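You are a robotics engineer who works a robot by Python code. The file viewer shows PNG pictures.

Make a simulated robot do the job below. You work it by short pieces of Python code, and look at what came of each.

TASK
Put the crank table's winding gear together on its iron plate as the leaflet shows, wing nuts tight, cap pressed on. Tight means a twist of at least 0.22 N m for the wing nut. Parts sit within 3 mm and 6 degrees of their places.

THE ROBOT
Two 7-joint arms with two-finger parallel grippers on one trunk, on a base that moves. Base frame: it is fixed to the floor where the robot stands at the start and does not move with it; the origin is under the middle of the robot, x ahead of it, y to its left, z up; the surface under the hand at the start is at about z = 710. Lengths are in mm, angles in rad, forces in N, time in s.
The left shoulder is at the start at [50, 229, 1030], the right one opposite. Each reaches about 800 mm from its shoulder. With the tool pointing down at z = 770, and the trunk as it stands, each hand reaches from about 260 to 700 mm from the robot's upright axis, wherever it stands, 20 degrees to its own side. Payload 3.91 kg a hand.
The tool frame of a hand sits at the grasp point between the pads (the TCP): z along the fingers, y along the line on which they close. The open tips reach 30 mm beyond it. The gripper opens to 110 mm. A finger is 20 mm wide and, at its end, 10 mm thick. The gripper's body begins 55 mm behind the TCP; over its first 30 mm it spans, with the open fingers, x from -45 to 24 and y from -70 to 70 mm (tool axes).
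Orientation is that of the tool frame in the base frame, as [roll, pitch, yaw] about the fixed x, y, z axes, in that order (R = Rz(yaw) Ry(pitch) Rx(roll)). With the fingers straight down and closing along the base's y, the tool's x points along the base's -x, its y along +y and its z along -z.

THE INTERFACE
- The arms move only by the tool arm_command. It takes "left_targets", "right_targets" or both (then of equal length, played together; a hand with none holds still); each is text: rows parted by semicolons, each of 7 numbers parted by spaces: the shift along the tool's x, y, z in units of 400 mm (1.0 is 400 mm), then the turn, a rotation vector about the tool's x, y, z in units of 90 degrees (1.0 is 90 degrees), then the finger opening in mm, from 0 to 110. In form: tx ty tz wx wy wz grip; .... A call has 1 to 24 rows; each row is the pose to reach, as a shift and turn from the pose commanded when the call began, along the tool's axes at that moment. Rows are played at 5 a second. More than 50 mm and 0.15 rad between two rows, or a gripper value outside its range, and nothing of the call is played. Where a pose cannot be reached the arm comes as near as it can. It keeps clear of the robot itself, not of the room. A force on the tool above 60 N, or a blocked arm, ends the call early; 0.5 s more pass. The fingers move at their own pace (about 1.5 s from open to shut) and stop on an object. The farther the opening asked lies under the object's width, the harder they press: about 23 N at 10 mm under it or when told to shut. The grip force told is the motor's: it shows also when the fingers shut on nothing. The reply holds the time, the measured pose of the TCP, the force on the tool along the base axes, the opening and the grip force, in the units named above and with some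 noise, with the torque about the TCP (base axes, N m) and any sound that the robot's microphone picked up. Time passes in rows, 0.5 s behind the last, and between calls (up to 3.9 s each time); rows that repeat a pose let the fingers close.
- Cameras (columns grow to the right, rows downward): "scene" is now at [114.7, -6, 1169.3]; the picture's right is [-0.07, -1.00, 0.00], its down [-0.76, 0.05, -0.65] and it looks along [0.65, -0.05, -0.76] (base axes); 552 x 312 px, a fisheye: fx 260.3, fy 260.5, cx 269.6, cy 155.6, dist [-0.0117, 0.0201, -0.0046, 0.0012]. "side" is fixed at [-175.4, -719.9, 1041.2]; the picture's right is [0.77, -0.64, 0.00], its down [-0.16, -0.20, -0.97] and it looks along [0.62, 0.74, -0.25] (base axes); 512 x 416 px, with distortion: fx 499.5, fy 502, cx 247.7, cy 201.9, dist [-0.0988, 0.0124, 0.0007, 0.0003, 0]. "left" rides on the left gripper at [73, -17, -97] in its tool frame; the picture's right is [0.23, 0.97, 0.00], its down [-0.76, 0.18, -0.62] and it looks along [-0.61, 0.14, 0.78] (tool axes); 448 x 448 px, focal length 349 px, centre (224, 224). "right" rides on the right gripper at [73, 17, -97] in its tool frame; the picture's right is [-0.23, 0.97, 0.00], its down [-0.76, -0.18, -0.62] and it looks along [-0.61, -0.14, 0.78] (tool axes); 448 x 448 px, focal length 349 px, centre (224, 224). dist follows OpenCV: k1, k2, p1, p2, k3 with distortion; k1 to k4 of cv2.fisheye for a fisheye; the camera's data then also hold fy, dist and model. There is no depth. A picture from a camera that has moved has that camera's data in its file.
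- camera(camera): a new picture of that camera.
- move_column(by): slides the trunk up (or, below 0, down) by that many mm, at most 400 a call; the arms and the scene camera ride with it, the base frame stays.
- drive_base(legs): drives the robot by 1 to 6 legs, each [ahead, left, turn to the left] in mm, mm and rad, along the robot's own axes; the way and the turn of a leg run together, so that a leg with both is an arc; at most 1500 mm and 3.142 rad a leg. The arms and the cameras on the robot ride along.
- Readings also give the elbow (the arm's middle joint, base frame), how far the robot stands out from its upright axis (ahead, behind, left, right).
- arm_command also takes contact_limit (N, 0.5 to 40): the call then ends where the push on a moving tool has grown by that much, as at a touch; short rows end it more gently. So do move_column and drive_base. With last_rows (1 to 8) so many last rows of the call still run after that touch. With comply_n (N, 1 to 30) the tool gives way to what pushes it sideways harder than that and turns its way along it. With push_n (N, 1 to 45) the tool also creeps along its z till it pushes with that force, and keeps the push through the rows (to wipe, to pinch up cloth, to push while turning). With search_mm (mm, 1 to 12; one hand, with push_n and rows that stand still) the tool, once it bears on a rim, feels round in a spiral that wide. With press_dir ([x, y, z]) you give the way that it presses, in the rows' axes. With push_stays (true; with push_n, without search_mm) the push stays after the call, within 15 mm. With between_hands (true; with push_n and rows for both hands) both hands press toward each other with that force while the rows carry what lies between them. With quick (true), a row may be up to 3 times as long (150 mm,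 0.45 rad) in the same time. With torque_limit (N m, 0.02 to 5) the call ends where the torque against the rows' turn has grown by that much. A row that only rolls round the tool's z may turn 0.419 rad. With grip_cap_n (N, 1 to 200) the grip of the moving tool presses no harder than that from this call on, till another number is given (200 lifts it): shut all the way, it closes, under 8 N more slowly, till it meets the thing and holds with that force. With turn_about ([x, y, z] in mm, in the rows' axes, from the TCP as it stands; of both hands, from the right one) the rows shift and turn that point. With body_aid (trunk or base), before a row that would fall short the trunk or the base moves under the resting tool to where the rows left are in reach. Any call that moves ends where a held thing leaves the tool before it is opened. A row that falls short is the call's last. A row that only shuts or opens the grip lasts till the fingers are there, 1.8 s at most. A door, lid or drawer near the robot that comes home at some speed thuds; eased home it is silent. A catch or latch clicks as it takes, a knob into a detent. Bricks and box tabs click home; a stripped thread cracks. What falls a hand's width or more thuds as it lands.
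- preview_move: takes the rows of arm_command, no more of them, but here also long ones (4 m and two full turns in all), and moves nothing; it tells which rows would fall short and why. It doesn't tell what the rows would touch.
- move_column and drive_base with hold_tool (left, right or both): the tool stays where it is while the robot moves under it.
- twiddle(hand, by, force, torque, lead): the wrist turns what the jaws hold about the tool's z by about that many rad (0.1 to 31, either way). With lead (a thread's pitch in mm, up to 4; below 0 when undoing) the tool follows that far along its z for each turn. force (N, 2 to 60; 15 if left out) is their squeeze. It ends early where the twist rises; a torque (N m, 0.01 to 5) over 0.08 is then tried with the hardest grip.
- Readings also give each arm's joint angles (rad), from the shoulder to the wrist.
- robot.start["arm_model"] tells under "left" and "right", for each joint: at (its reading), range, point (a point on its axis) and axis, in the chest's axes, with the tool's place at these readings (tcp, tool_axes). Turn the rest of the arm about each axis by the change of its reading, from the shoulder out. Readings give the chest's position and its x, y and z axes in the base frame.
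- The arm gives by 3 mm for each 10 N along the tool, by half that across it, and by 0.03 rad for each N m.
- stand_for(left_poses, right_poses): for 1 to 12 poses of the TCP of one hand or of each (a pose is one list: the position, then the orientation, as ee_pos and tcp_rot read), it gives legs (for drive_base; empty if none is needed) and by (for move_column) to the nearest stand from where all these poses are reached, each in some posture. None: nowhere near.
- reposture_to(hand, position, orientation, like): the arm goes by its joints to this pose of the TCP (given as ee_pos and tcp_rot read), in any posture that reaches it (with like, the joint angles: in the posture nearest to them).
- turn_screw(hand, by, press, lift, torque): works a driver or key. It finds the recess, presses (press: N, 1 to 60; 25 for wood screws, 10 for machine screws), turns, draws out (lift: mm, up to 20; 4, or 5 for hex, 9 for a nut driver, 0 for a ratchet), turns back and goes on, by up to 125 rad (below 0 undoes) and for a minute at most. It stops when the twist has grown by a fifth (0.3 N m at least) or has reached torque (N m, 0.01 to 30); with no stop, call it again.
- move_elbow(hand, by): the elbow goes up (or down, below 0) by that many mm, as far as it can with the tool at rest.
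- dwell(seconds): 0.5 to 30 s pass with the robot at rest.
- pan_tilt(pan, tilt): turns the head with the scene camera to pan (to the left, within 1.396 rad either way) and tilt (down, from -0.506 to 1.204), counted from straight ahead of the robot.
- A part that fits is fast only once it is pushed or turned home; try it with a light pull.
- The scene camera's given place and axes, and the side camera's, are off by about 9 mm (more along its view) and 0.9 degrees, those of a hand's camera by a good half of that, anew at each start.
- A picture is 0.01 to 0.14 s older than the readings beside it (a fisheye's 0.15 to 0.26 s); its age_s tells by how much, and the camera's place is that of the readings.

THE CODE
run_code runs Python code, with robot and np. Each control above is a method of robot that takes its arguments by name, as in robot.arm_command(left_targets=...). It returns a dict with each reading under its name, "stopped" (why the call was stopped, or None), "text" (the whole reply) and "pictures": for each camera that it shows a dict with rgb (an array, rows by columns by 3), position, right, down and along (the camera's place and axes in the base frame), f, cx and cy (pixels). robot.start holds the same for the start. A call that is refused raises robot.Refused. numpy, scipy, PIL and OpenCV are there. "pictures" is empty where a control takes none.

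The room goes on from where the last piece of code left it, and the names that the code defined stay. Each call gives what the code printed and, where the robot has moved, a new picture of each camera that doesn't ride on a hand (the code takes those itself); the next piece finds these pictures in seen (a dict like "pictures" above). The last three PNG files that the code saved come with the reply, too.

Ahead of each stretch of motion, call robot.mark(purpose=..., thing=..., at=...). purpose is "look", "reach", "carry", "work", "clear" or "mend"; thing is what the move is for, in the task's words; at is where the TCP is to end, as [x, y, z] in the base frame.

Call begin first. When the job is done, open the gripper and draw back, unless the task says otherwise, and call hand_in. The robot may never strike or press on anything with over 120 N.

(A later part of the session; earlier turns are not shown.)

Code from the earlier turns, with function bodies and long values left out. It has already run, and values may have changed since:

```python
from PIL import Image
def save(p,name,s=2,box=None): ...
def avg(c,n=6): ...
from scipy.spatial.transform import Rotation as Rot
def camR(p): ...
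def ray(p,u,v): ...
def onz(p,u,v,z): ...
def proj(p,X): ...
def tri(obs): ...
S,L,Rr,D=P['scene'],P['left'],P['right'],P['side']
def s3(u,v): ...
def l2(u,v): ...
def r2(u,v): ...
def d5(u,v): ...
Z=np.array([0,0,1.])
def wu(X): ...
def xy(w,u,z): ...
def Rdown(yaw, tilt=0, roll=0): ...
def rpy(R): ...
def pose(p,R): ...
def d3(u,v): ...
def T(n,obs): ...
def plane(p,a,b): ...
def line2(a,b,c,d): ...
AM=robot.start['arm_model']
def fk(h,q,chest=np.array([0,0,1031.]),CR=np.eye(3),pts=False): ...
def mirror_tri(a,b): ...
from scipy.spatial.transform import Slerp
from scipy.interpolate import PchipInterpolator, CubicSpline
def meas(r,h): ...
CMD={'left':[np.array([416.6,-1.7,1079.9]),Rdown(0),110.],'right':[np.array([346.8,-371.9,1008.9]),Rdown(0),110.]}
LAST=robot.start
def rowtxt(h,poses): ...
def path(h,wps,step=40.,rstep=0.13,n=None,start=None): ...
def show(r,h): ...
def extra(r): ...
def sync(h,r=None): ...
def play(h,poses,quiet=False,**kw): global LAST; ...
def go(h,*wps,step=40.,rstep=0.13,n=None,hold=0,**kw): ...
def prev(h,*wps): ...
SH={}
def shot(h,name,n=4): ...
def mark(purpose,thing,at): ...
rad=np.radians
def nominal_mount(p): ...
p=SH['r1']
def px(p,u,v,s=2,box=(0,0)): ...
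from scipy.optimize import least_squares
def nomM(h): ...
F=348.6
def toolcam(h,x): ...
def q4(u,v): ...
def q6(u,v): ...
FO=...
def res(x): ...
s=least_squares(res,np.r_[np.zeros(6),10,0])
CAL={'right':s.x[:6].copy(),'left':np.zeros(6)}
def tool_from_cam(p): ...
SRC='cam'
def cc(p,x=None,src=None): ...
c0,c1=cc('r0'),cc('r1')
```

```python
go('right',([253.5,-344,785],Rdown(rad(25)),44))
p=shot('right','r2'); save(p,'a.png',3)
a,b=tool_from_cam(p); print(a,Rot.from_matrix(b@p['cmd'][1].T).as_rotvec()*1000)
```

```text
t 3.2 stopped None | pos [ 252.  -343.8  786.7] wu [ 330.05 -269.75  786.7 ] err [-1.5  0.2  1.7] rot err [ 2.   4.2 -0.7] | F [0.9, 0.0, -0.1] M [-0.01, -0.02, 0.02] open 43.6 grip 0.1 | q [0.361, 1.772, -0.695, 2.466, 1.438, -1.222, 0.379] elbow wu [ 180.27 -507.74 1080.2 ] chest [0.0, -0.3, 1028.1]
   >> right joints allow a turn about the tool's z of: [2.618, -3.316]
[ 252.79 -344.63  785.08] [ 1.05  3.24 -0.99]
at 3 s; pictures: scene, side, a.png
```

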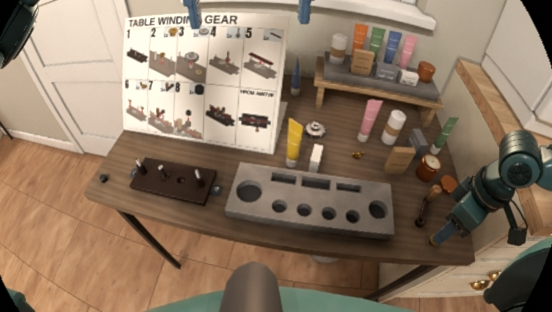

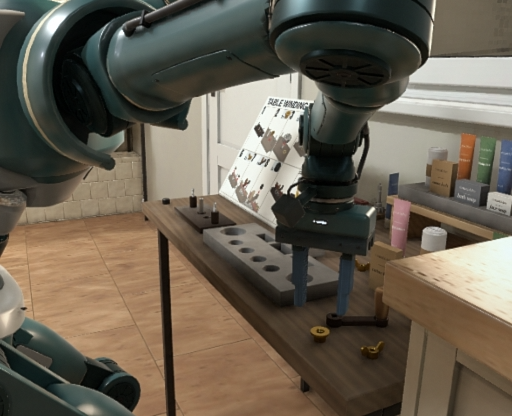

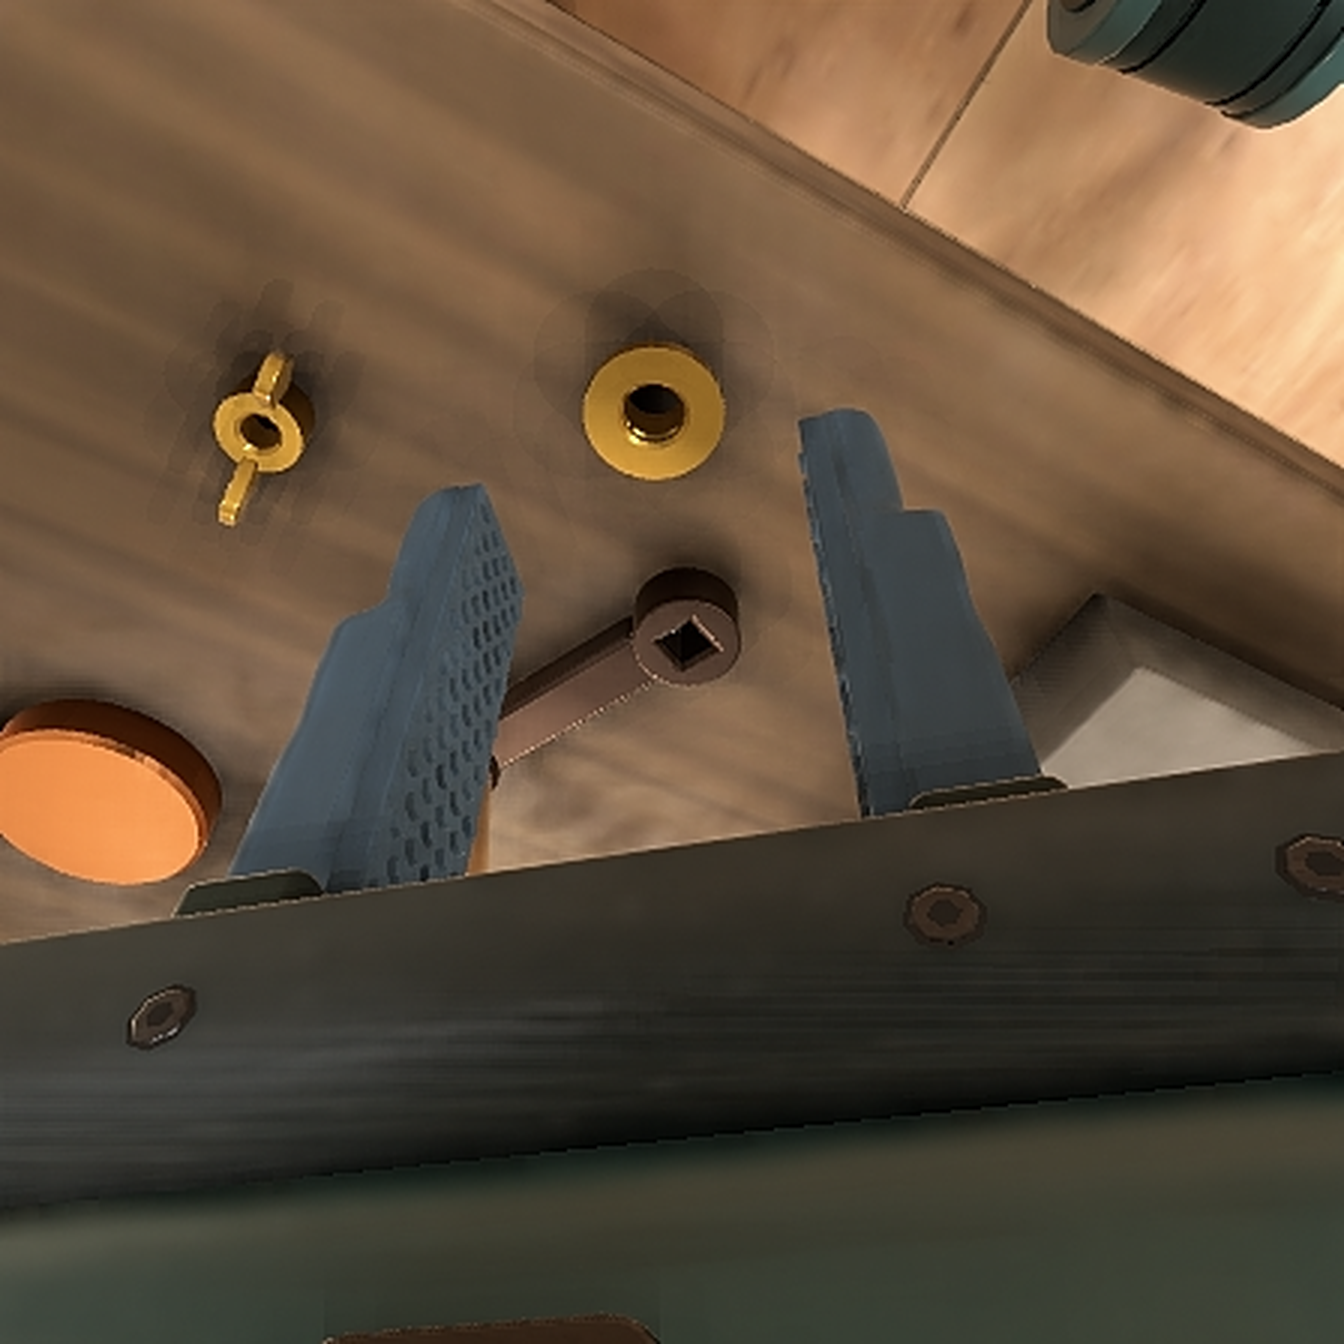

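```python
from scipy.ndimage import map_coordinates, gaussian_filter
from PIL import ImageDraw
def circ(C,r,ang,N=Z):
    N=np.array(N,float)/np.linalg.norm(N); a=np.cross([0,1,0],N); a/=np.linalg.norm(a); b=np.cross(N,a)
    return np.array(C)+r*(np.outer(np.cos(ang),a)+np.outer(np.sin(ang),b))
def edges(c,C,r,ang,win=3.,N=Z):
    img=gaussian_filter(c['rgb'].astype(float),(0.5,0.5,0))
    uv=proj(c,circ(C,r,ang,N)); t=proj(c,circ(C,r,ang+0.01,N))-uv; n=np.c_[t[:,1],-t[:,0]]; n/=np.linalg.norm(n,axis=1)[:,None]
    s=np.arange(-win,win+.01,0.1); out=[];wt=[]
    for k in range(len(ang)):
        pa=uv[k]+np.outer(s+.5,n[k]); pb=uv[k]+np.outer(s-.5,n[k])
        g=np.sqrt(sum((map_coordinates(img[...,j],pa.T[::-1],order=3,prefilter=False)-map_coordinates(img[...,j],pb.T[::-1],order=3,prefilter=False))**2 for j in range(3)))
        i=np.argmax(g); out.append(uv[k]+s[i]*n[k]); wt.append(g[i] if 0<i<len(s)-1 else 0)
    return np.array(out),np.array(wt)
def fitc(cs,C,r,fixz=False,fixr=False,angs=None,wins=(3,1.5,1.2),N=Z,thr=3):
    x=np.r_[C,r].astype(float)
    angs=angs or [np.linspace(0,2*np.pi,60,endpoint=False)]*len(cs)
    for win in wins:
        E=[edges(c,x[:3],x[3],a,win,N) for c,a in zip(cs,angs)]
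        RY=[np.array([ray(c,*e) for e in e_[e_w>thr]]).reshape(-1,3) for c,(e_,e_w) in zip(cs,E)]
        def rs(y):
            o=[]
            for c,d in zip(cs,RY):
                t=((y[:3]-c['position'])@N)/(d@N); X=c['position']+d*t[:,None]
                o+=list((np.linalg.norm(X-y[:3],axis=1)-y[3])/t*c['f'])
            if fixz: o+=[(y[2]-C[2])*20]*20
            if fixr: o+=[(y[3]-r)*20]*20
            return np.array(o)
        s=least_squares(rs,x,loss='soft_l1',f_scale=0.3); x=s.x
    return x,float(np.median(np.abs(s.fun)))
def overlay(c,items,name,s=4,box=None,pts=()):
    box=box or (0,0,c['rgb'].shape[1],c['rgb'].shape[0])
    im=Image.fromarray(c['rgb']).crop(box); im=im.resize((im.width*s,im.height*s),Image.BICUBIC); d=ImageDraw.Draw(im)
    for it in items:
        X=circ(it[:3],it[3],np.linspace(0,2*np.pi,40)) if np.ndim(it)==1 else np.array(it)
        uv=(np.atleast_2d(proj(c,X))-box[:2]+.5)*s-.5
        for a in uv: d.ellipse([a[0]-1,a[1]-1,a[0]+1,a[1]+1],fill=(0,255,0))
    im.save(name)
c1,c2=cc('r1'),cc('r2')
X=T('bush',[px(c1,474,133),px(c2,654,412,3)]); bush,e=fitc([c1,c2],X,12); print(bush,e)
X=T('nut2',[px(c1,293,180),px(c2,258,431,3)]); nut2,e=fitc([c1,c2],X,8); print(nut2,e)
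X=T('hub',[px(c1,920,177,6,(100,100)),px(c2,687,641,3)]); hub,e=fitc([c1,c2],X,10); print(hub,e)
T('tray FR top',[px(c1,719,212),px(c2,1138,667,3)])
overlay(c2,[bush,nut2,hub,np.r_[hub[:2],710,hub[3]],np.r_[nut2[:2],710,nut2[3]]],'a.png',7,(60,100,270,260))
save(avg('side'),'b.png',12,(295,295,395,370))
```

```text
bush [ 257.3  -343.79  711.97] wu [ 335.18 -268.42  711.97] [0.6, 0.6]
[ 257.5  -344.27  713.2    12.63] 0.21743231469313276
nut2 [ 277.29 -413.11  711.95] wu [ 371.89 -330.52  711.95] [1.1, 1.1]
[ 274.55 -412.5   716.78    7.62] 0.16631488246657788
hub [ 305.11 -326.93  713.63] wu [ 377.25 -240.12  713.63] [0.4, 0.4]
[ 305.69 -326.73  713.64   11.14] 0.23904710970815685
tray FR top [ 268.62 -257.99  748.05] wu [ 324.66 -182.52  748.05] [0.8, 0.8]
at 3 s; pictures: a.png, b.png
```

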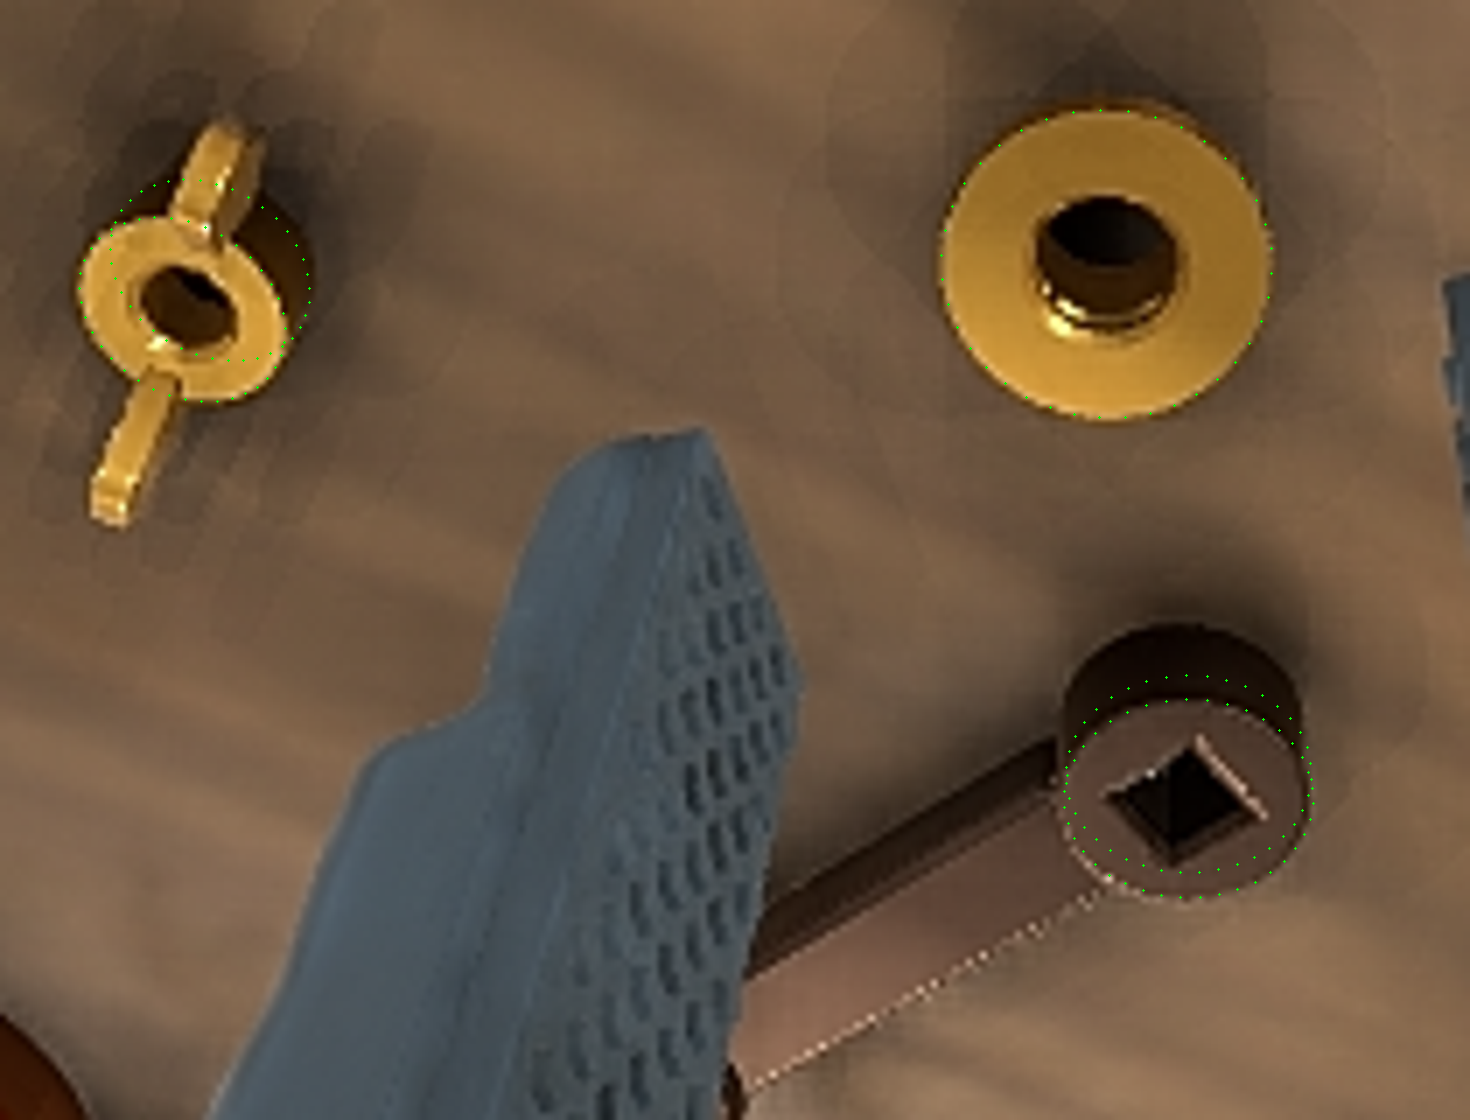

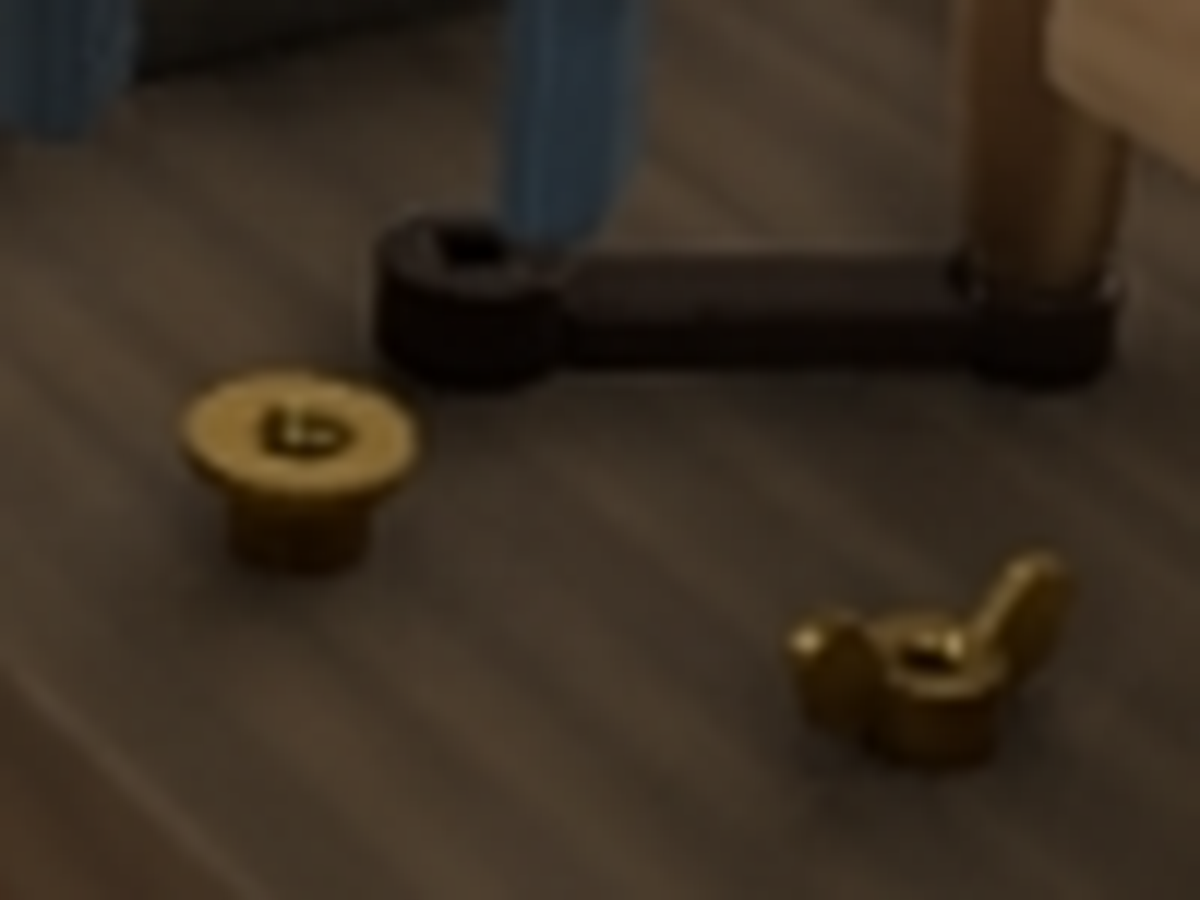

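```python
def tips(p,src='cam',op=None):
    pt,Rt=tool_from_cam(p) if src=='cam' else p['tcp']; o=(op or p['open'])/2+0.7
    return np.array([pt+Rt@np.array([sx*9.8,sy*o,30]) for sy in (-1,1) for sx in (1,-1)])
D2=avg('side',8); S2=avg('scene',8)
overlay(D2,[tips(SH['r2']),np.r_[bush[:2],724,12],np.r_[bush[:2],713,12]],'a.png',14,(285,275,365,355))
overlay(D,[tips(SH['r0']),tips(SH['l0'])],'b.png',6,(210,30,470,145))
print(proj(D2,tips(SH['r2'])),proj(D,tips(SH['r0'])),proj(D,tips(SH['l0'])))
```

```text
[[333.93 316.7 ]
 [338.27 309.92]
 [298.79 309.5 ]
 [303.95 303.1 ]] [[432.25 129.67]
 [441.13 128.52]
 [353.53 121.22]
 [362.99 120.34]] [[260.15  65.25]
 [268.62  65.33]
 [221.12  65.82]
 [229.35  65.85]]
at 3 s; pictures: a.png, b.png
```

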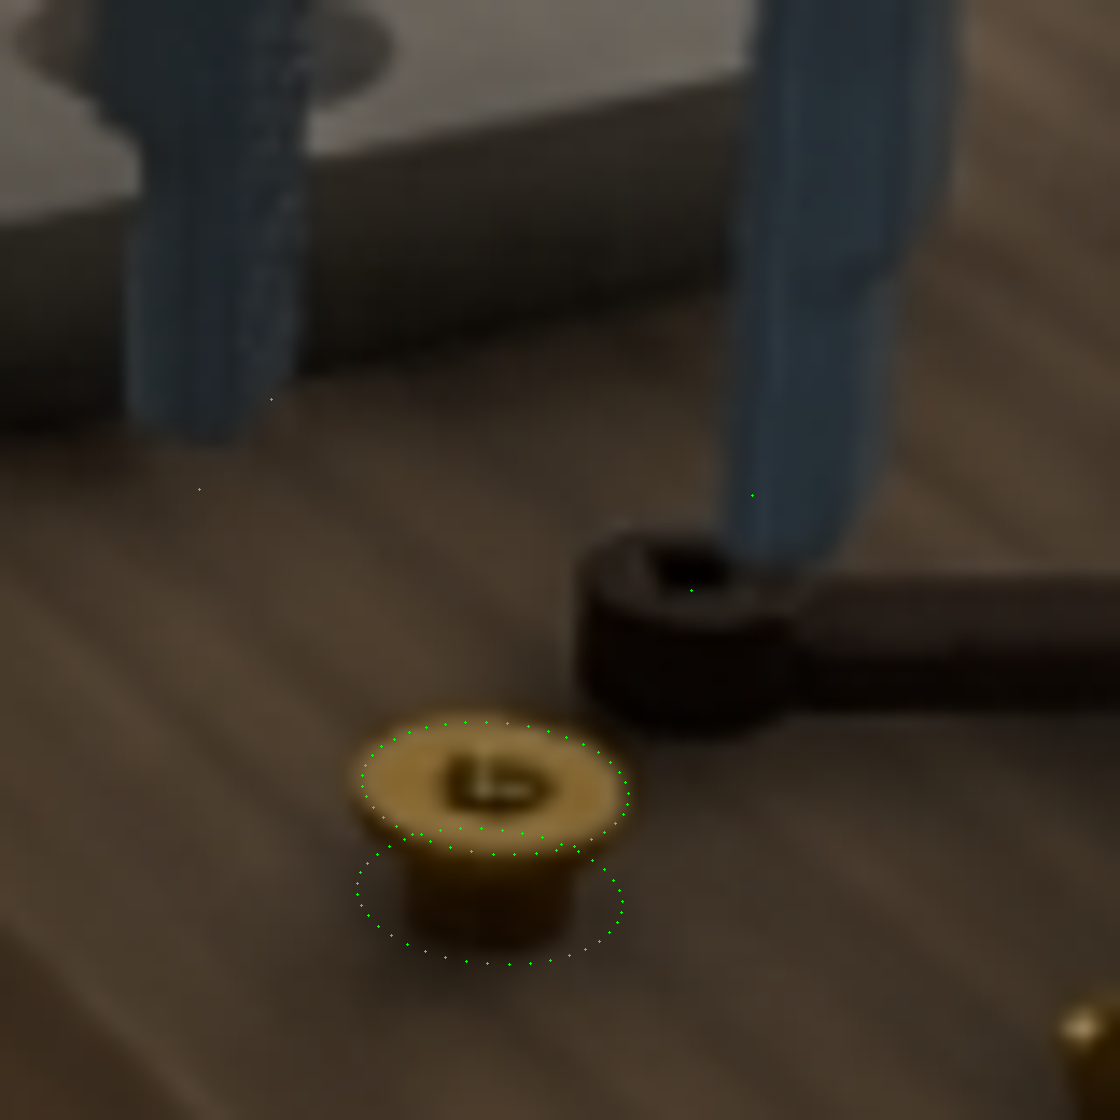

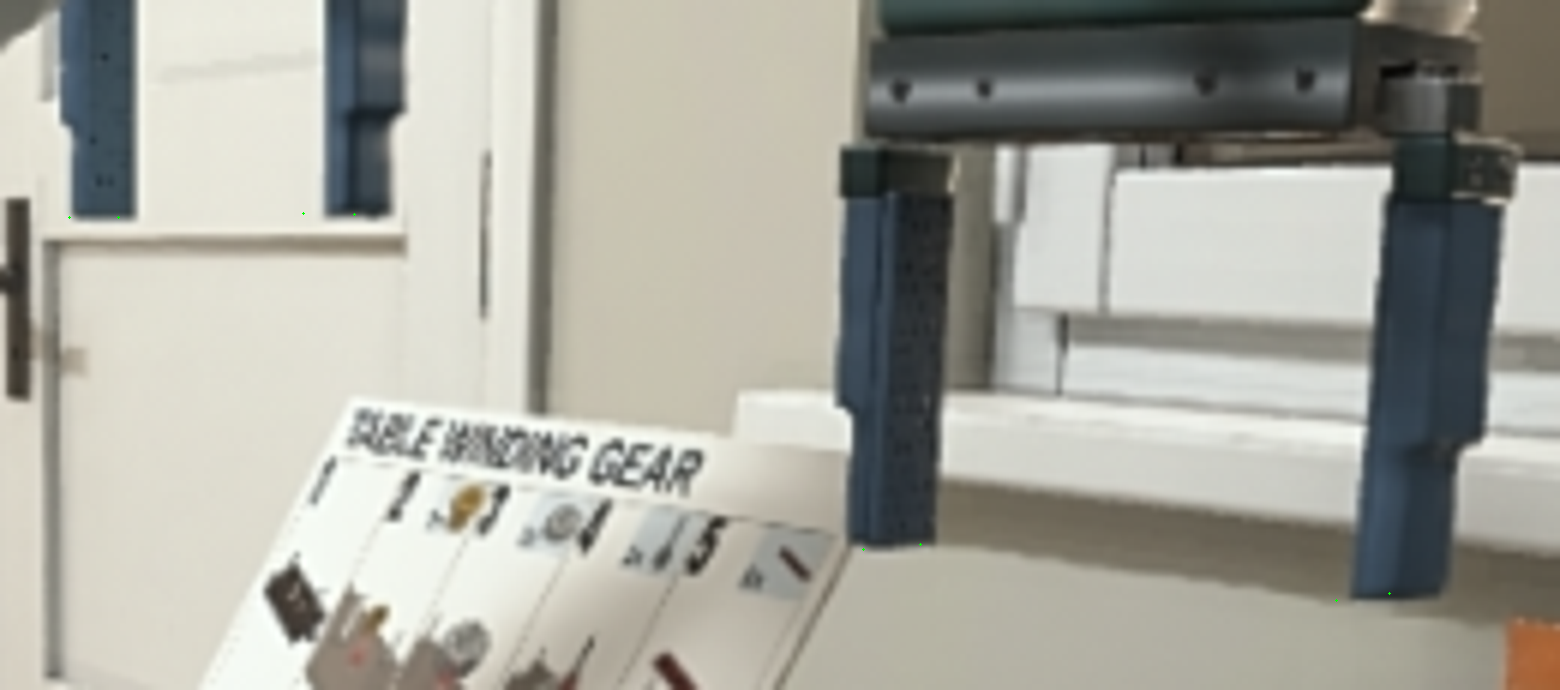

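```python
FIX={'S':S,'D':D}
def pert(c,x):
    Rr_=Rot.from_rotvec(x[3:6]).as_matrix(); c=dict(c); R=Rr_@camR(c)
    c.update(position=np.array(c['position'])+x[:3],right=R[:,0],down=R[:,1],along=R[:,2]); return c
def uv_(u,v,s=1,box=(0,0)): return np.array(px(None,u,v,s,box)[1:])
OBS={}  # point -> list of (view,uv)
def ob(n,*a): OBS.setdefault(n,[]).extend(a)
oS=lambda u,v:('S',uv_(u,v,3)); oD5=lambda u,v:('D',uv_(u,v,5,(130,80))); oD3=lambda u,v:('D',uv_(u,v,3)); oL=lambda u,v:('l0',uv_(u,v,2))
oS10=lambda u,v:('S',uv_(u,v,10,(390,160))); oD8=lambda u,v:('D',uv_(u,v,8,(290,270)))
ob('gear',oS(947,377),oL(168,264),oD5(1125,778))
ob('studR',oS(591,514),oL(627,151),oD5(425,615))
ob('axle',oS(481,500),oL(738,219),oD5(357,593))
ob('studL',oS(412,482),oL(809,266),oD5(314,547))
ob('hole',oS(543,541),oL(674,170),oD5(383,686))
ob('leafBL',oS(372,389),oL(800,440),oD5(443,570))
ob('leafBR',oS(820,462),oL(348,195))
ob('leafTL',oS(376,55),oD5(695,82))
ob('foot',oS(862,308),oL(247,402),oD5(1185,738))
ob('trayBL',oS(721,489),oD3(765,670),oL(468,178))
ob('trayBR',oS(1171,551),oD3(1037,838),('r0',uv_(651,128,2)),('r1',uv_(1207,765,6,(100,100))))
ob('trayFR',oS(1181,703),oD3(843,880),('r2',uv_(1138,667,3)))
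ob('pink',oS(1125,301),('r0',uv_(1288,591,4,(40,90))),oD3(1207,600))
ob('white',oS(1194,350),('r0',uv_(1000,522,4,(40,90))),oD3(1303,690))
ob('wick',oS10(430,20),('r0',uv_(436,255,2)),('r1',uv_(343,531,2)))
ob('bush',oS10(448,798),('r1',proj(c1,bush[:3])),('r2',proj(c2,bush[:3])),('D',uv_(495,785,14,(285,275))))
ob('hub',oS10(310,607),('r1',proj(c1,hub[:3])),('r2',proj(c2,hub[:3])),('D',uv_(690,572,14,(285,275))))
ob('nut2',oS10(638,665),('r1',uv_(293,180,2)),('r2',uv_(183,309,7,(60,100))),('D',uv_(932,655,12,(295,295))))
# fingertips seen by fixed cameras: (view,uv,shot,tool point)
TO=[('D',uv_(232,447,14,(285,275)),'r2',(9.8,22.6,30)),('D',uv_(297,365,14,(285,275)),'r2',(-9.8,22.6,30)),('D',uv_(722,552,14,(285,275)),'r2',(9.8,-22.6,30)),
    ('D',uv_(936,544,6,(210,30)),'r0',(-9.8,55.7,30)),('D',uv_(1351,598,6,(210,30)),'r0',(9.8,-55.7,30)),
    ('D',uv_(135,217,6,(210,30)),'l0',(-9.8,55.7,30)),('D',uv_(324,215,6,(210,30)),'l0',(9.8,-55.7,30))]
FO['right']+=[((10,-21.9,30),uv_(703,427,7,(60,100))),((-10,-21.9,30),uv_(803,692,7,(60,100))),((10,21.9,30),uv_(798,420,3))]
FO['left']=[((10,-55,30),uv_(137,279,2)),((-10,-55,30),uv_(141,361,2)),((10,55,30),uv_(681,393,2)),((-10,55,30),uv_(643,458,2))]
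def BA(src='cam',verbose=True,ps=0.6,rs_=0.002):
    shots=sorted({v for o in OBS.values() for v,_ in o if v in SH}|{t[2] for t in TO})
    names=list(OBS); fx=list(FIX)
    def unpack(x):
        i=14; cams={};tl={}
        for k in fx: cams[k]=pert(FIX[k],x[i:i+6]); i+=6
        for k in shots:
            p=SH[k]; pt,Rt=tool_from_cam(p) if src=='cam' else (p['tcp'] if src=='tcp' else p['cmd'])
            pt=pt+x[i:i+3]; Rt=Rot.from_rotvec(x[i+3:i+6]).as_matrix()@Rt; i+=6; tl[k]=(pt,Rt)
            c=toolcam(p['hand'],x[:6] if p['hand']=='right' else x[6:12])
            cams[k]=dict(position=pt+Rt@c['position'],right=Rt@c['right'],down=Rt@c['down'],along=Rt@c['along'],f=F,cx=c['cx'],cy=c['cy'],rgb=p['rgb'])
        return cams,tl,dict(zip(names,x[i:].reshape(-1,3)))
    def rs(x):
        cams,tl,pts=unpack(x); r=[]
        for n in names:
            for v,uv in OBS[n]: r+=list((proj(cams[v],pts[n])-uv)/0.5)
        for v,uv,k,X in TO: r+=list((proj(cams[v],tl[k][0]+tl[k][1]@np.array(X))-uv)/0.4)
        for j,h in enumerate(('right','left')):
            c=toolcam(h,x[6*j:6*j+6])
            for X,uv in FO[h]:
                X=np.array(X,float)*[x[12]/10,1,1]+[0,np.sign(X[1])*x[13],0]; r+=list((proj(c,X)-uv)/0.5)
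            r+=list(x[6*j:6*j+3]/3.5)+list(x[6*j+3:6*j+6]/0.007)
        r+=[(x[12]-10)/.5,x[13]/.7]; i=14
        for k in fx: r+=list(x[i:i+3]/6)+list(x[i+3:i+6]/0.01); i+=6
        for k in shots: r+=list(x[i:i+3]/ps)+list(x[i+3:i+6]/rs_); i+=6
        return np.array(r)
    x0=np.r_[CAL['right'],CAL['left'],9.8,0.5,np.zeros(6*len(fx)+6*len(shots))]
    cams,_,_=unpack(np.r_[x0,np.zeros(3*len(names))])
    x0=np.r_[x0,np.ravel([tri([(cams[v],*uv) for v,uv in OBS[n]])[0] for n in names])]
    s=least_squares(rs,x0,loss='soft_l1',x_scale='jac'); cams,tl,pts=unpack(s.x); sd=np.sqrt(np.diag(np.linalg.inv(s.jac.T@s.jac)))
    if verbose:
        print(src,'cost',s.cost,'R',s.x[:3],s.x[3:6]*1e3,'sd',sd[:3],sd[3:6]*1e3,'L',s.x[6:9],s.x[9:12]*1e3,s.x[12:14]); i=14
        for k in fx+shots: print('  ',k,s.x[i:i+3],s.x[i+3:i+6]*1e3); i+=6
        for n in names: print('  ',n,pts[n],wu(pts[n]),'sd',sd[i:i+3],[round(float(np.linalg.norm(proj(cams[v],pts[n])-uv)),1) for v,uv in OBS[n]]); i+=3
    return s.x,cams,pts
x,cams,pts=BA('cam'); _=BA('tcp')
```

```text
cam cost 40.56903708673296 R [ 0.77  4.03 -5.57] [12.82 -0.87 -8.78] sd [0.63 0.74 0.67] [3.92 4.17 2.51] L [5.91 4.13 3.28] [-5.6  -0.02 -9.45] [9.63 0.79]
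   S [ 13.     1.12 -15.21] [-5.4   5.03  3.07]
   D [-7.69 -0.82 -2.98] [-2.04 -7.06 -0.3 ]
   l0 [ 0.08 -0.16 -0.06] [0.4  0.18 0.66]
   r0 [ 0.01 -0.04 -0.04] [-0.04 -0.69 -0.09]
   r1 [-0.51 -0.13 -0.03] [-0.54  0.93 -0.2 ]
   r2 [0.33 0.38 0.22] [ 0.01 -0.22  0.65]
   gear [ 569.47 -147.8   732.53] [588.34  -0.51 732.53] sd [1.84 1.54 1.69] [0.4, 0.2, 0.3]
   studR [422.01 110.72 769.09] [380.85 212.86 769.09] sd [1.52 1.77 1.67] [0.2, 0.1, 0.2]
   axle [445.08 194.65 758.69] [382.16 299.89 758.69] sd [1.82 2.39 2.02] [0.3, 0.1, 0.2]
   studL [458.91 248.1  767.18] [382.17 355.1  767.18] sd [2.04 2.98 2.4 ] [0.6, 0.5, 0.6]
   hole [434.73 157.58 724.58] [381.43 261.41 724.58] sd [1.81 2.24 1.98] [0.2, 0.2, 0.6]
   leafBL [617.09 361.52 711.9 ] [506.92 504.51 711.9 ] sd [3.77 4.88 3.27] [0.6, 0.3, 0.3]
   leafBR [501.54 -39.16 715.88] [495.37  87.66 715.88] sd [2.46 1.67 3.88] [0.5, 0.2]
   leafTL [765.54 323.72 973.45] [660.11 505.09 973.45] sd [6.02 5.37 2.32] [0.2, 0.2]
   foot [684.69 -92.69 713.18] [686.09  81.7  713.18] sd [2.6  1.81 2.25] [0.2, 0.2, 0.4]
   trayBL [467.27  32.14 733.72] [444.34 148.11 733.72] sd [1.65 1.68 1.77] [0.6, 0.2, 0.2]
   trayBR [ 387.49 -275.38  734.78] [ 444.09 -169.59  734.78] sd [1.31 0.99 1.67] [0.9, 0.9, 0.1, 0.2]
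   trayFR [ 277.72 -246.79  733.45] [ 330.66 -169.4   733.45] sd [1.04 1.07 1.33] [0.3, 0.8, 0.2]
   pink [ 541.66 -264.34  831.42] [ 590.59 -120.3   831.42] sd [1.75 1.16 1.34] [0.4, 0.3, 0.2]
   white [ 530.91 -334.4   796.42] [ 597.73 -190.81  796.42] sd [2.37 1.1  2.53] [1.1, 0.2, 1.1]
   wick [ 418.95 -394.01  760.28] [ 504.26 -276.56  760.28] sd [1.57 0.9  1.85] [0.4, 0.3, 0.1]
   bush [ 253.29 -344.75  722.58] [ 331.54 -270.34  722.58] sd [0.78 0.63 1.07] [0.3, 0.3, 0.2, 0.1]
   hub [ 300.18 -327.83  721.33] [ 372.7  -242.22  721.33] sd [0.95 0.71 1.17] [0.2, 0.2, 0.3, 0.3]
   nut2 [ 273.48 -411.61  718.67] [ 367.82 -330.02  718.67] sd [0.81 0.72 1.05] [0.3, 0.7, 0.3, 0.1]
tcp cost 41.16060667200085 R [ 0.99  3.66 -5.43] [10.45 -2.68 -9.07] sd [0.62 0.72 0.67] [3.82 4.17 2.5 ] L [5.56 4.35 3.06] [-4.66  2.85 -8.52] [9.63 0.77]
   S [ 14.98   1.52 -13.06] [-4.28 10.58  1.33]
   D [-6.28  1.42 -2.22] [-0.49 -3.75 -1.39]
   l0 [-0.23  0.02 -0.11] [0.38 0.54 0.56]
   r0 [ 0.01 -0.17  0.  ] [ 0.36  0.09 -0.26]
   r1 [0.13 0.12 0.43] [ 0.16 -0.44 -1.12]
   r2 [ 0.07  0.   -0.17] [-0.26  0.12  0.49]
   gear [ 568.6  -147.32  732.44] [587.37  -0.27 732.44] sd [1.85 1.49 1.66] [0.3, 0.2, 0.3]
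   studR [422.12 111.   769.7 ] [380.88 213.15 769.7 ] sd [1.55 1.75 1.66] [0.2, 0.1, 0.2]
   axle [445.25 194.83 759.33] [382.29 300.11 759.33] sd [1.86 2.37 2.  ] [0.3, 0.1, 0.2]
   studL [459.18 248.2  767.82] [382.41 355.26 767.82] sd [2.09 2.98 2.41] [0.6, 0.5, 0.6]
   hole [434.68 157.86 725.27] [381.31 261.66 725.27] sd [1.85 2.22 1.97] [0.2, 0.2, 0.6]
   leafBL [616.96 361.12 712.32] [506.89 504.09 712.32] sd [3.82 4.83 3.23] [0.5, 0.2, 0.2]
   leafBR [501.08 -38.76 715.88] [494.82  87.93 715.88] sd [2.47 1.65 3.89] [0.6, 0.2]
   leafTL [765.46 322.38 972.88] [660.36 503.77 972.88] sd [6.01 5.29 2.29] [0.2, 0.2]
   foot [683.46 -92.47 712.83] [684.85  81.6  712.83] sd [2.61 1.77 2.19] [0.2, 0.2, 0.4]
   trayBL [466.98  32.46 734.18] [443.98 148.35 734.18] sd [1.68 1.65 1.76] [0.6, 0.2, 0.2]
   trayBR [ 386.57 -274.66  734.7 ] [ 443.03 -169.12  734.7 ] sd [1.3  0.99 1.52] [1.1, 0.6, 0.2, 0.3]
   trayFR [ 276.82 -246.07  734.66] [ 329.62 -168.92  734.66] sd [1.02 1.05 1.35] [0.3, 0.8, 0.2]
   pink [ 540.91 -263.73  831.22] [ 589.72 -119.89  831.22] sd [1.71 1.11 1.29] [0.4, 0.2, 0.1]
   white [ 529.99 -333.71  796.39] [ 596.66 -190.38  796.39] sd [2.16 1.06 2.2 ] [1.0, 0.2, 0.9]
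   wick [ 418.19 -393.23  759.95] [ 503.33 -275.99  759.95] sd [1.69 0.86 2.02] [0.7, 0.3, 0.2]
   bush [ 252.11 -344.24  723.92] [ 330.27 -270.15  723.92] sd [0.73 0.58 1.08] [0.4, 0.7, 0.3, 0.1]
   hub [ 298.84 -327.33  722.64] [ 371.27 -242.08  722.64] sd [0.91 0.66 1.15] [0.4, 0.4, 0.1, 0.2]
   nut2 [ 272.26 -410.85  719.89] [ 366.46 -329.6   719.89] sd [0.76 0.67 1.04] [0.3, 0.8, 0.5, 0.1]
at 3 s; pictures: none, as the robot has not moved
```

```python
CAL['right']=x[:6].copy(); CAL['left']=x[6:12].copy(); Dc=cams['D']; Sx=x[14:20].copy(); PT=dict(pts)
def tool_now(h='right'):
    p=robot.camera(camera=h)['pictures'][h]; p['hand']=h; return tool_from_cam(p)
Rb=Rdown(rad(25)); tgt=np.array([253.7,-344.5,749.0])
ps=path('right',[(tgt,Rb,36)],step=14)
play('right',ps+[(tgt,Rb,10)])
p=shot('right','r3'); print(tool_from_cam(p)[0])
save(p,'a.png',6,(130,100,310,260)); save(avg('side'),'b.png',12,(285,285,365,355))
```

```text
t 5.3 stopped None | pos [ 253.6 -344.3  749.8] wu [ 331.73 -269.84  749.8 ] err [-0.1  0.2  0.8] rot err [1.4 0.7 0.3] | F [-0.5, -0.1, -0.2] M [0.04, -0.02, 0.02] open 22.8 grip 22.8 | q [0.293, 1.698, -0.754, 2.428, 1.295, -1.182, 0.41] elbow wu [ 188.98 -507.86 1058.6 ] chest [0.0, -0.3, 1028.1]
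   >> right joints allow a turn about the tool's z of: [2.618, -3.316]
[ 252.76 -343.2   749.09]
at 5 s; pictures: scene, side, a.png, b.png
```

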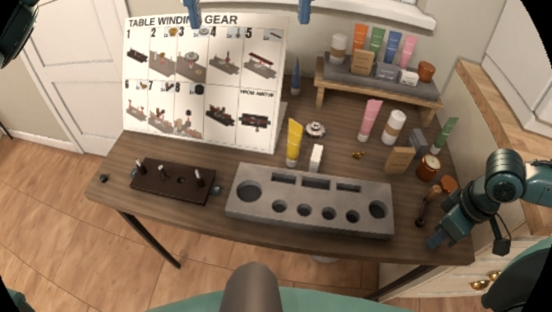

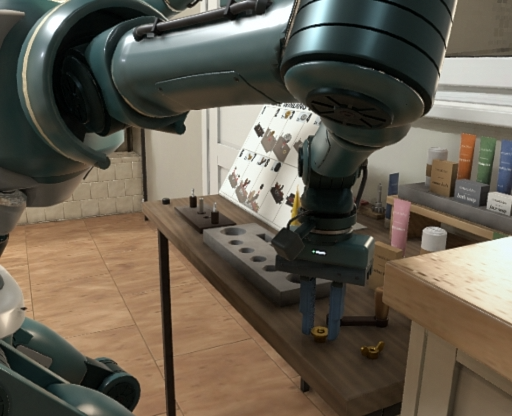

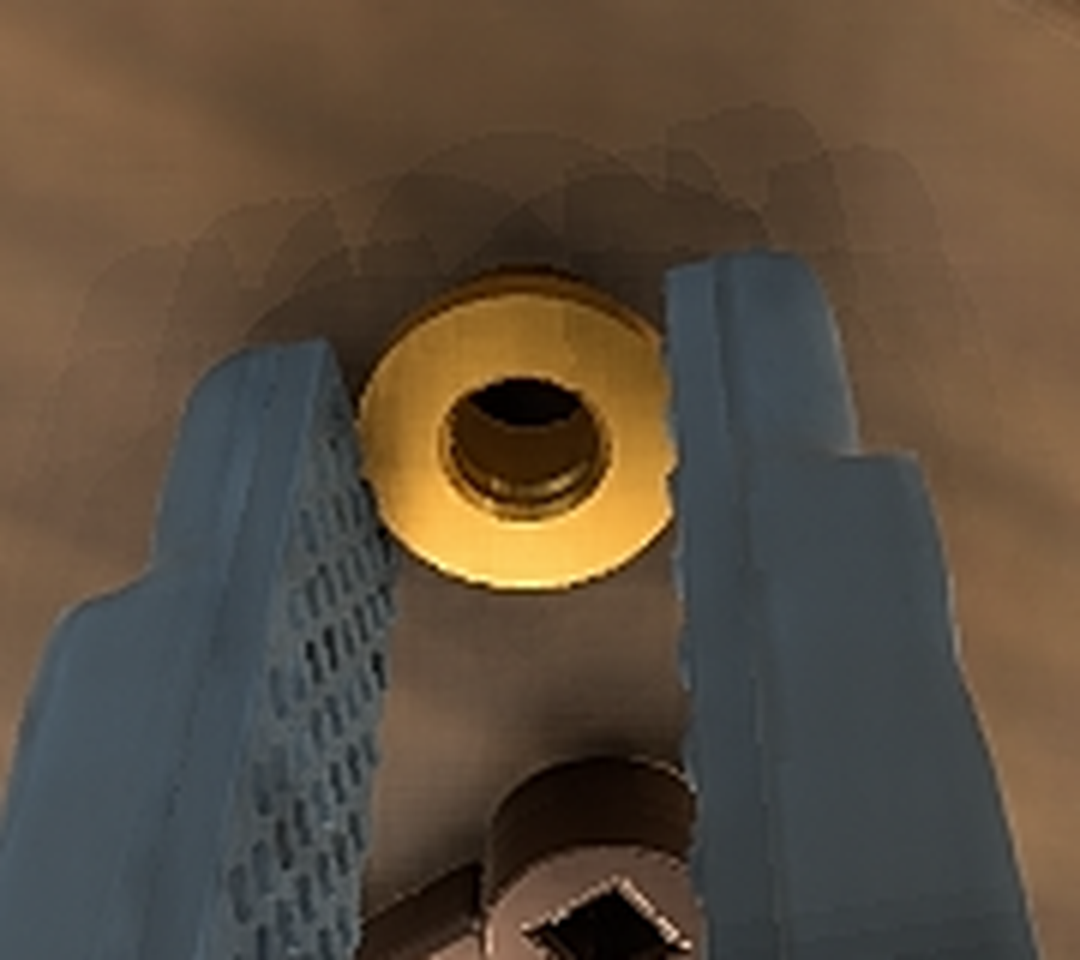

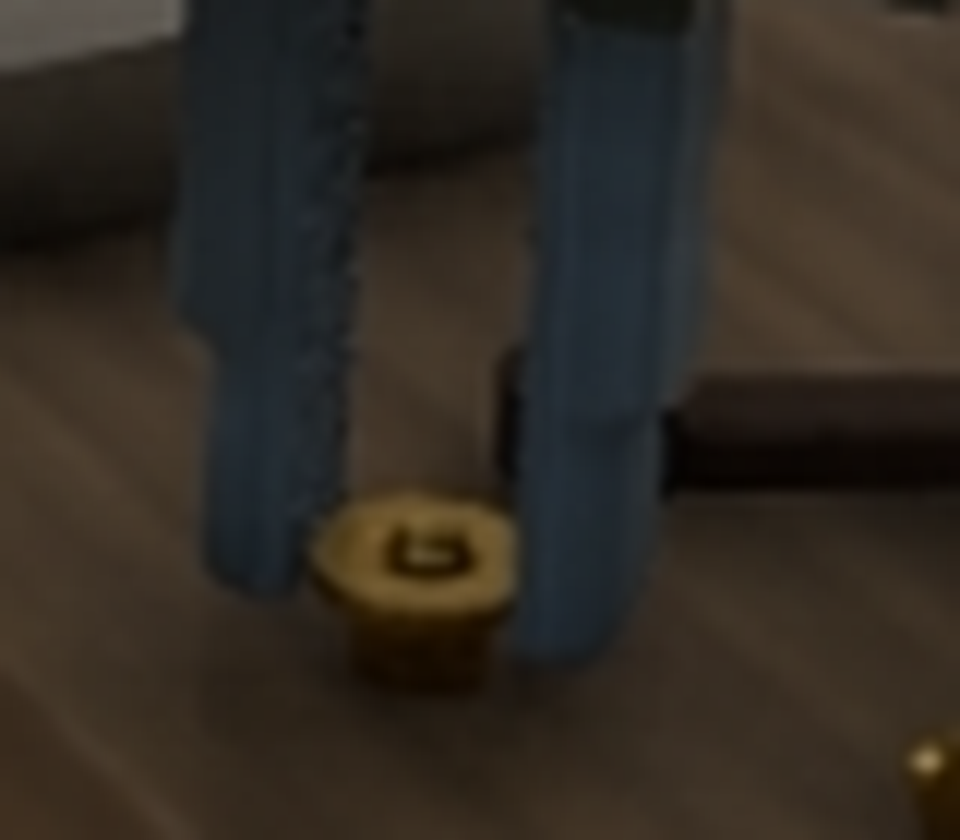

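```python
def tc(p):
    if isinstance(p,str): p=SH[p]
    c=toolcam(p['hand'],CAL[p['hand']]); c['rgb']=p['rgb']; return c
c3=tc('r3')
for z in (24,26,28):
    X=onz(c3,*uv_(525,440,6,(130,100)),z)
    print(fitc([c3],X,12,fixz=True,angs=[np.r_[np.linspace(-1.1,1.1,20),np.linspace(2.2,4.2,20)]]),fitc([c3],X,6,fixz=True,wins=(1.5,1)))
ob('hub',('r3',uv_(610,925,6,(130,100))))
def ik(h,p,R,chest,head,q0,elb=None,wq=0.02):
    CR=Rot.from_euler('z',head).as_matrix(); lo,hi=np.array(AM[h]['range']).T
    def rs(q):
        a,b,pp=fk(h,q,chest,CR,True); r=np.r_[(a-p),Rot.from_matrix(b@R.T).as_rotvec()*200,(q-q0)*wq]
        return r if elb is None else np.r_[r,(pp[3]-elb)*0.01]
    s=least_squares(rs,np.clip(q0,lo+.011,hi-.011),bounds=(lo+.01,hi-.01)); a,b,pp=fk(h,s.x,chest,CR,True)
    return s.x,float(np.linalg.norm(s.fun[:6])),pp
chest=np.array([112,152,1028.]); q=np.array(LAST['right_joint angles'])
for nm,pp_,yw in [('ride',np.array([112+260,152-330,900]),25),('mid',xy(386,100,880),50),('hole',xy(381,261,760),60),('gearhi',xy(570,-5,950),75),('gear',xy(588,0,750),75),('axle',xy(382,300,790),60),('studL',xy(382,355,800),60),('nut2',xy(368,-330,750),0),('crank',xy(372,-242,750),-38)]:
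    q,e,pp=ik('right',pp_,Rdown(rad(yw)),chest,0,q); print(nm,q,round(e,1),'elbow wu',wu(pp[3]))
```

```text
(array([ 1.45,  0.42, 24.  , 11.73]), 0.011478330653054345) (array([ 1.28,  0.39, 24.  ,  5.88]), 0.08741357083047266)
(array([ 0.31,  0.1 , 26.  , 11.92]), 0.007931660459568935) (array([ 0.18,  0.11, 26.  ,  6.  ]), 0.05780956199327242)
(array([-0.83, -0.23, 28.  , 12.1 ]), 0.010286871007477664) (array([-0.54,  0.39, 28.  ,  5.88]), 0.08764017873343918)
ride [ 0.53  1.76 -0.32  2.46  1.84 -1.57  0.38] 0.0 elbow wu [ 242.66 -332.26 1083.5 ]
mid [-0.6   2.56  0.74  2.42  2.05 -0.94  0.47] 0.0 elbow wu [ 373.39 -148.33 1238.91]
hole [-1.14  2.56  0.95  2.29  1.58 -0.78  0.56] 103.6 elbow wu [ 455.65 -124.68 1128.55]
gearhi [-0.87  2.15  1.03  1.8   1.93 -1.55 -0.61] 0.0 elbow wu [ 381.68 -239.31 1137.84]
gear [-1.14  2.31  0.67  1.75  1.8  -0.98 -0.59] 0.0 elbow wu [ 429.98 -195.72 1104.63]
axle [-1.14  2.56  1.06  2.27  1.66 -0.8   0.53] 121.0 elbow wu [ 455.25 -123.8  1130.44]
studL [-1.14  2.56  1.1   2.24  1.68 -0.75  0.52] 159.4 elbow wu [ 455.05 -123.49 1131.26]
nut2 [ 0.05  2.24 -1.21  2.    2.27 -0.44 -0.51] 0.0 elbow wu [ 238.12 -280.44 1206.58]
crank [-0.39  2.45 -0.92  2.25  2.68 -0.13  0.04] 0.0 elbow wu [ 322.72 -213.05 1235.18]
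at 5 s; pictures: none, as the robot has not moved
```

```python
def prevrows(h,wps):
    r=robot.preview_move(**{h+'_targets':rowtxt(h,wps)}); print('preview:',r['text'][:900]); return r
g=10
for yw in (45,60,75):
    prevrows('right',[([256,-340,830],Rdown(rad(25)),g),([380,-150,860],Rdown(rad(40)),g),([435,158,850],Rdown(rad(yw)),g),([435,158,752],Rdown(rad(yw)),g),([435,158,880],Rdown(rad(yw)),g),([560,-150,930],Rdown(rad(yw)),g),([569,-148,750],Rdown(rad(yw)),g),([560,-150,900],Rdown(rad(yw)),g),([445,195,850],Rdown(rad(yw)),g),([445,195,765],Rdown(rad(yw)),g)])
for ch in ([0,0,1028.],[112,152,1028.],[60,100,1028.],[60,100,1128.]):
  print(ch); q=np.array([1.5,0.6,-1.2,1.4,1.2,-1.5,0.])
  for nm,pp_,yw in [('hole',xy(381,261,760),60),('holehi',xy(381,261,860),60),('gearhi',xy(570,-5,950),75),('gear',xy(588,0,750),75),('axle',xy(382,300,790),60),('studL',xy(382,355,800),60),('nut2',xy(368,-330,750),0),('crank',xy(372,-242,750),-38)]:
    q,e,pp=ik('right',pp_,Rdown(rad(yw)),np.array(ch),0,q); print('  ',nm,q,round(e,1),'elbow wu',wu(pp[3]))
```

```text
preview: right hand would fall short: row 3, 4, 5, 6, 7, 8, 9, 10 (row 3: the arm would meet the other arm; short by 263.0 mm and 0.087 rad; no clear posture reaches the last pose from here; it does with the base 100.0 mm ahead and 0.0 to the left; it does with the tool turned by [0.262, 0.0, 0.0] rad about the base axes; with body_aid the robot looks for a place from which the rows are in reach)
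preview: right hand would fall short: row 3, 4, 5, 6, 7, 8, 9, 10 (row 3: the arm would meet the other arm; short by 263.0 mm and 0.279 rad; no clear posture reaches the last pose from here; it does with the base 100.0 mm ahead and 0.0 to the left; it does with the tool turned by [0.244, 0.07, 0.0] rad about the base axes; with body_aid the robot looks for a place from which the rows are in reach)
preview: right hand would fall short: row 3, 4, 5, 6, 7, 8, 9, 10 (row 3: the arm would meet the other arm; short by 263.0 mm and 0.506 rad; no clear posture reaches the last pose from here; it does with the base 100.0 mm ahead and 0.0 to the left; it does with the tool turned by [0.244, -0.07, 0.0] rad about the base axes; with body_aid the robot looks for a place from which the rows are in reach)
[0, 0, 1028.0]
   hole [ 1.28 -0.28 -1.43  1.03  1.21 -1.61  0.23] 0.0 elbow wu [351.49 -38.1  945.44]
   holehi [ 1.44 -0.29 -1.3   1.07  1.31 -1.77  0.26] 0.0 elbow wu [359.99 -33.81 995.2 ]
   gearhi [ 1.56  0.41 -1.16  1.24  1.42 -1.95 -0.51] 0.0 elbow wu [ 414.88 -239.06 1032.64]
   gear [ 1.26  0.39 -1.3   1.15  1.25 -1.58 -0.59] 0.0 elbow wu [ 403.04 -236.97  942.43]
   axle [ 1.45 -0.39 -1.57  0.85  1.45 -1.51  0.2 ] 7.3 elbow wu [339.49  -7.46 994.17]
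   studL [ 1.47 -0.39 -1.57  0.88  1.46 -1.38  0.22] 46.7 elbow wu [340.1   -7.3  999.83]
   nut2 [ 1.34  1.74 -1.7   2.24  1.37 -1.27  0.53] 0.0 elbow wu [ 151.39 -516.38 1033.23]
   crank [ 1.34  1.48 -1.68  2.31  1.32 -1.34  1.53] 0.0 elbow wu [ 227.39 -494.67 1014.66]
[112, 152, 1028.0]
   hole [ 1.2   0.27 -1.49  1.98  1.24 -1.69  0.63] 0.0 elbow wu [467.45 -25.37 920.64]
   holehi [ 1.37  0.24 -1.31  2.01  1.48 -1.84  0.69] 0.0 elbow wu [480.68 -11.43 971.33]
   gearhi [ 1.47  1.   -1.07  1.8   1.61 -1.99 -0.52] 0.0 elbow wu [ 415.09 -232.17 1018.48]
   gear [ 1.12  1.   -1.25  1.75  1.32 -1.54 -0.6 ] 0.0 elbow wu [ 400.88 -234.91  953.24]
   axle [ 1.16  0.13 -1.35  1.87  1.21 -1.84  0.6 ] 0.0 elbow wu [457.62  18.25 907.56]
   studL [ 1.2  -0.04 -1.35  1.66  1.21 -1.83  0.56] 0.0 elbow wu [448.39  70.14 920.74]
   nut2 [ 1.3   2.17 -1.75  2.    1.54 -1.14 -0.17] 0.0 elbow wu [  95.42 -331.41 1066.74]
   crank [ 1.34  2.11 -1.77  2.25  1.4  -1.18  0.83] 0.0 elbow wu [ 111.57 -336.46 1056.61]
[60, 100, 1028.0]
   hole [ 1.23  0.1  -1.47  1.67  1.24 -1.67  0.48] 0.0 elbow wu [426.11 -35.33 927.6 ]
   holehi [ 1.39  0.08 -1.32  1.7   1.42 -1.83  0.53] 0.0 elbow wu [436.55 -25.21 976.89]
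   gearhi [ 1.51  0.77 -1.12  1.59  1.53 -1.98 -0.51] 0.0 elbow wu [ 416.98 -235.39 1022.19]
   gear [ 1.18  0.77 -1.28  1.53  1.29 -1.58 -0.59] 0.0 elbow wu [ 403.17 -237.05  943.95]
   axle [ 1.21 -0.04 -1.34  1.53  1.19 -1.78  0.44] 0.0 elbow wu [412.55   6.25 924.07]
   studL [ 1.26 -0.22 -1.34  1.27  1.19 -1.76  0.37] 0.0 elbow wu [393.5   58.44 942.37]
   nut2 [ 1.25  2.02 -1.68  2.1   1.48 -1.16  0.09] 0.0 elbow wu [ 103.4  -404.06 1061.92]
   crank [ 1.29  1.88 -1.69  2.29  1.37 -1.22  1.11] 0.0 elbow wu [ 144.64 -407.36 1046.31]
[60, 100, 1128.0]
   hole [ 1.06  0.09 -1.56  1.53  1.06 -1.52  0.4 ] 0.0 elbow wu [402.53 -37.76 975.13]
   holehi [ 1.2   0.1  -1.43  1.67  1.21 -1.7   0.47] 0.0 elbow wu [ 422.19  -34.94 1017.23]
   gearhi [ 1.33  0.82 -1.21  1.66  1.43 -1.77 -0.52] 0.0 elbow wu [ 405.48 -249.93 1082.46]
   gear [ 1.05  0.7  -1.35  1.38  1.2  -1.37 -0.64] 0.0 elbow wu [ 396.33 -221.74 1006.85]
   axle [ 1.02 -0.04 -1.42  1.42  1.   -1.64  0.35] 0.0 elbow wu [387.6   -0.35 969.37]
   studL [ 1.07 -0.23 -1.4   1.16  1.01 -1.62  0.29] 0.0 elbow wu [370.1   54.66 987.04]
   nut2 [ 0.94  1.8  -1.75  1.94  1.38 -0.78  0.21] 0.0 elbow wu [ 172.75 -404.82 1155.99]
   crank [ 0.98  1.68 -1.75  2.12  1.16 -0.9   1.25] 0.0 elbow wu [ 204.23 -400.96 1132.19]
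at 5 s; pictures: scene, side
```

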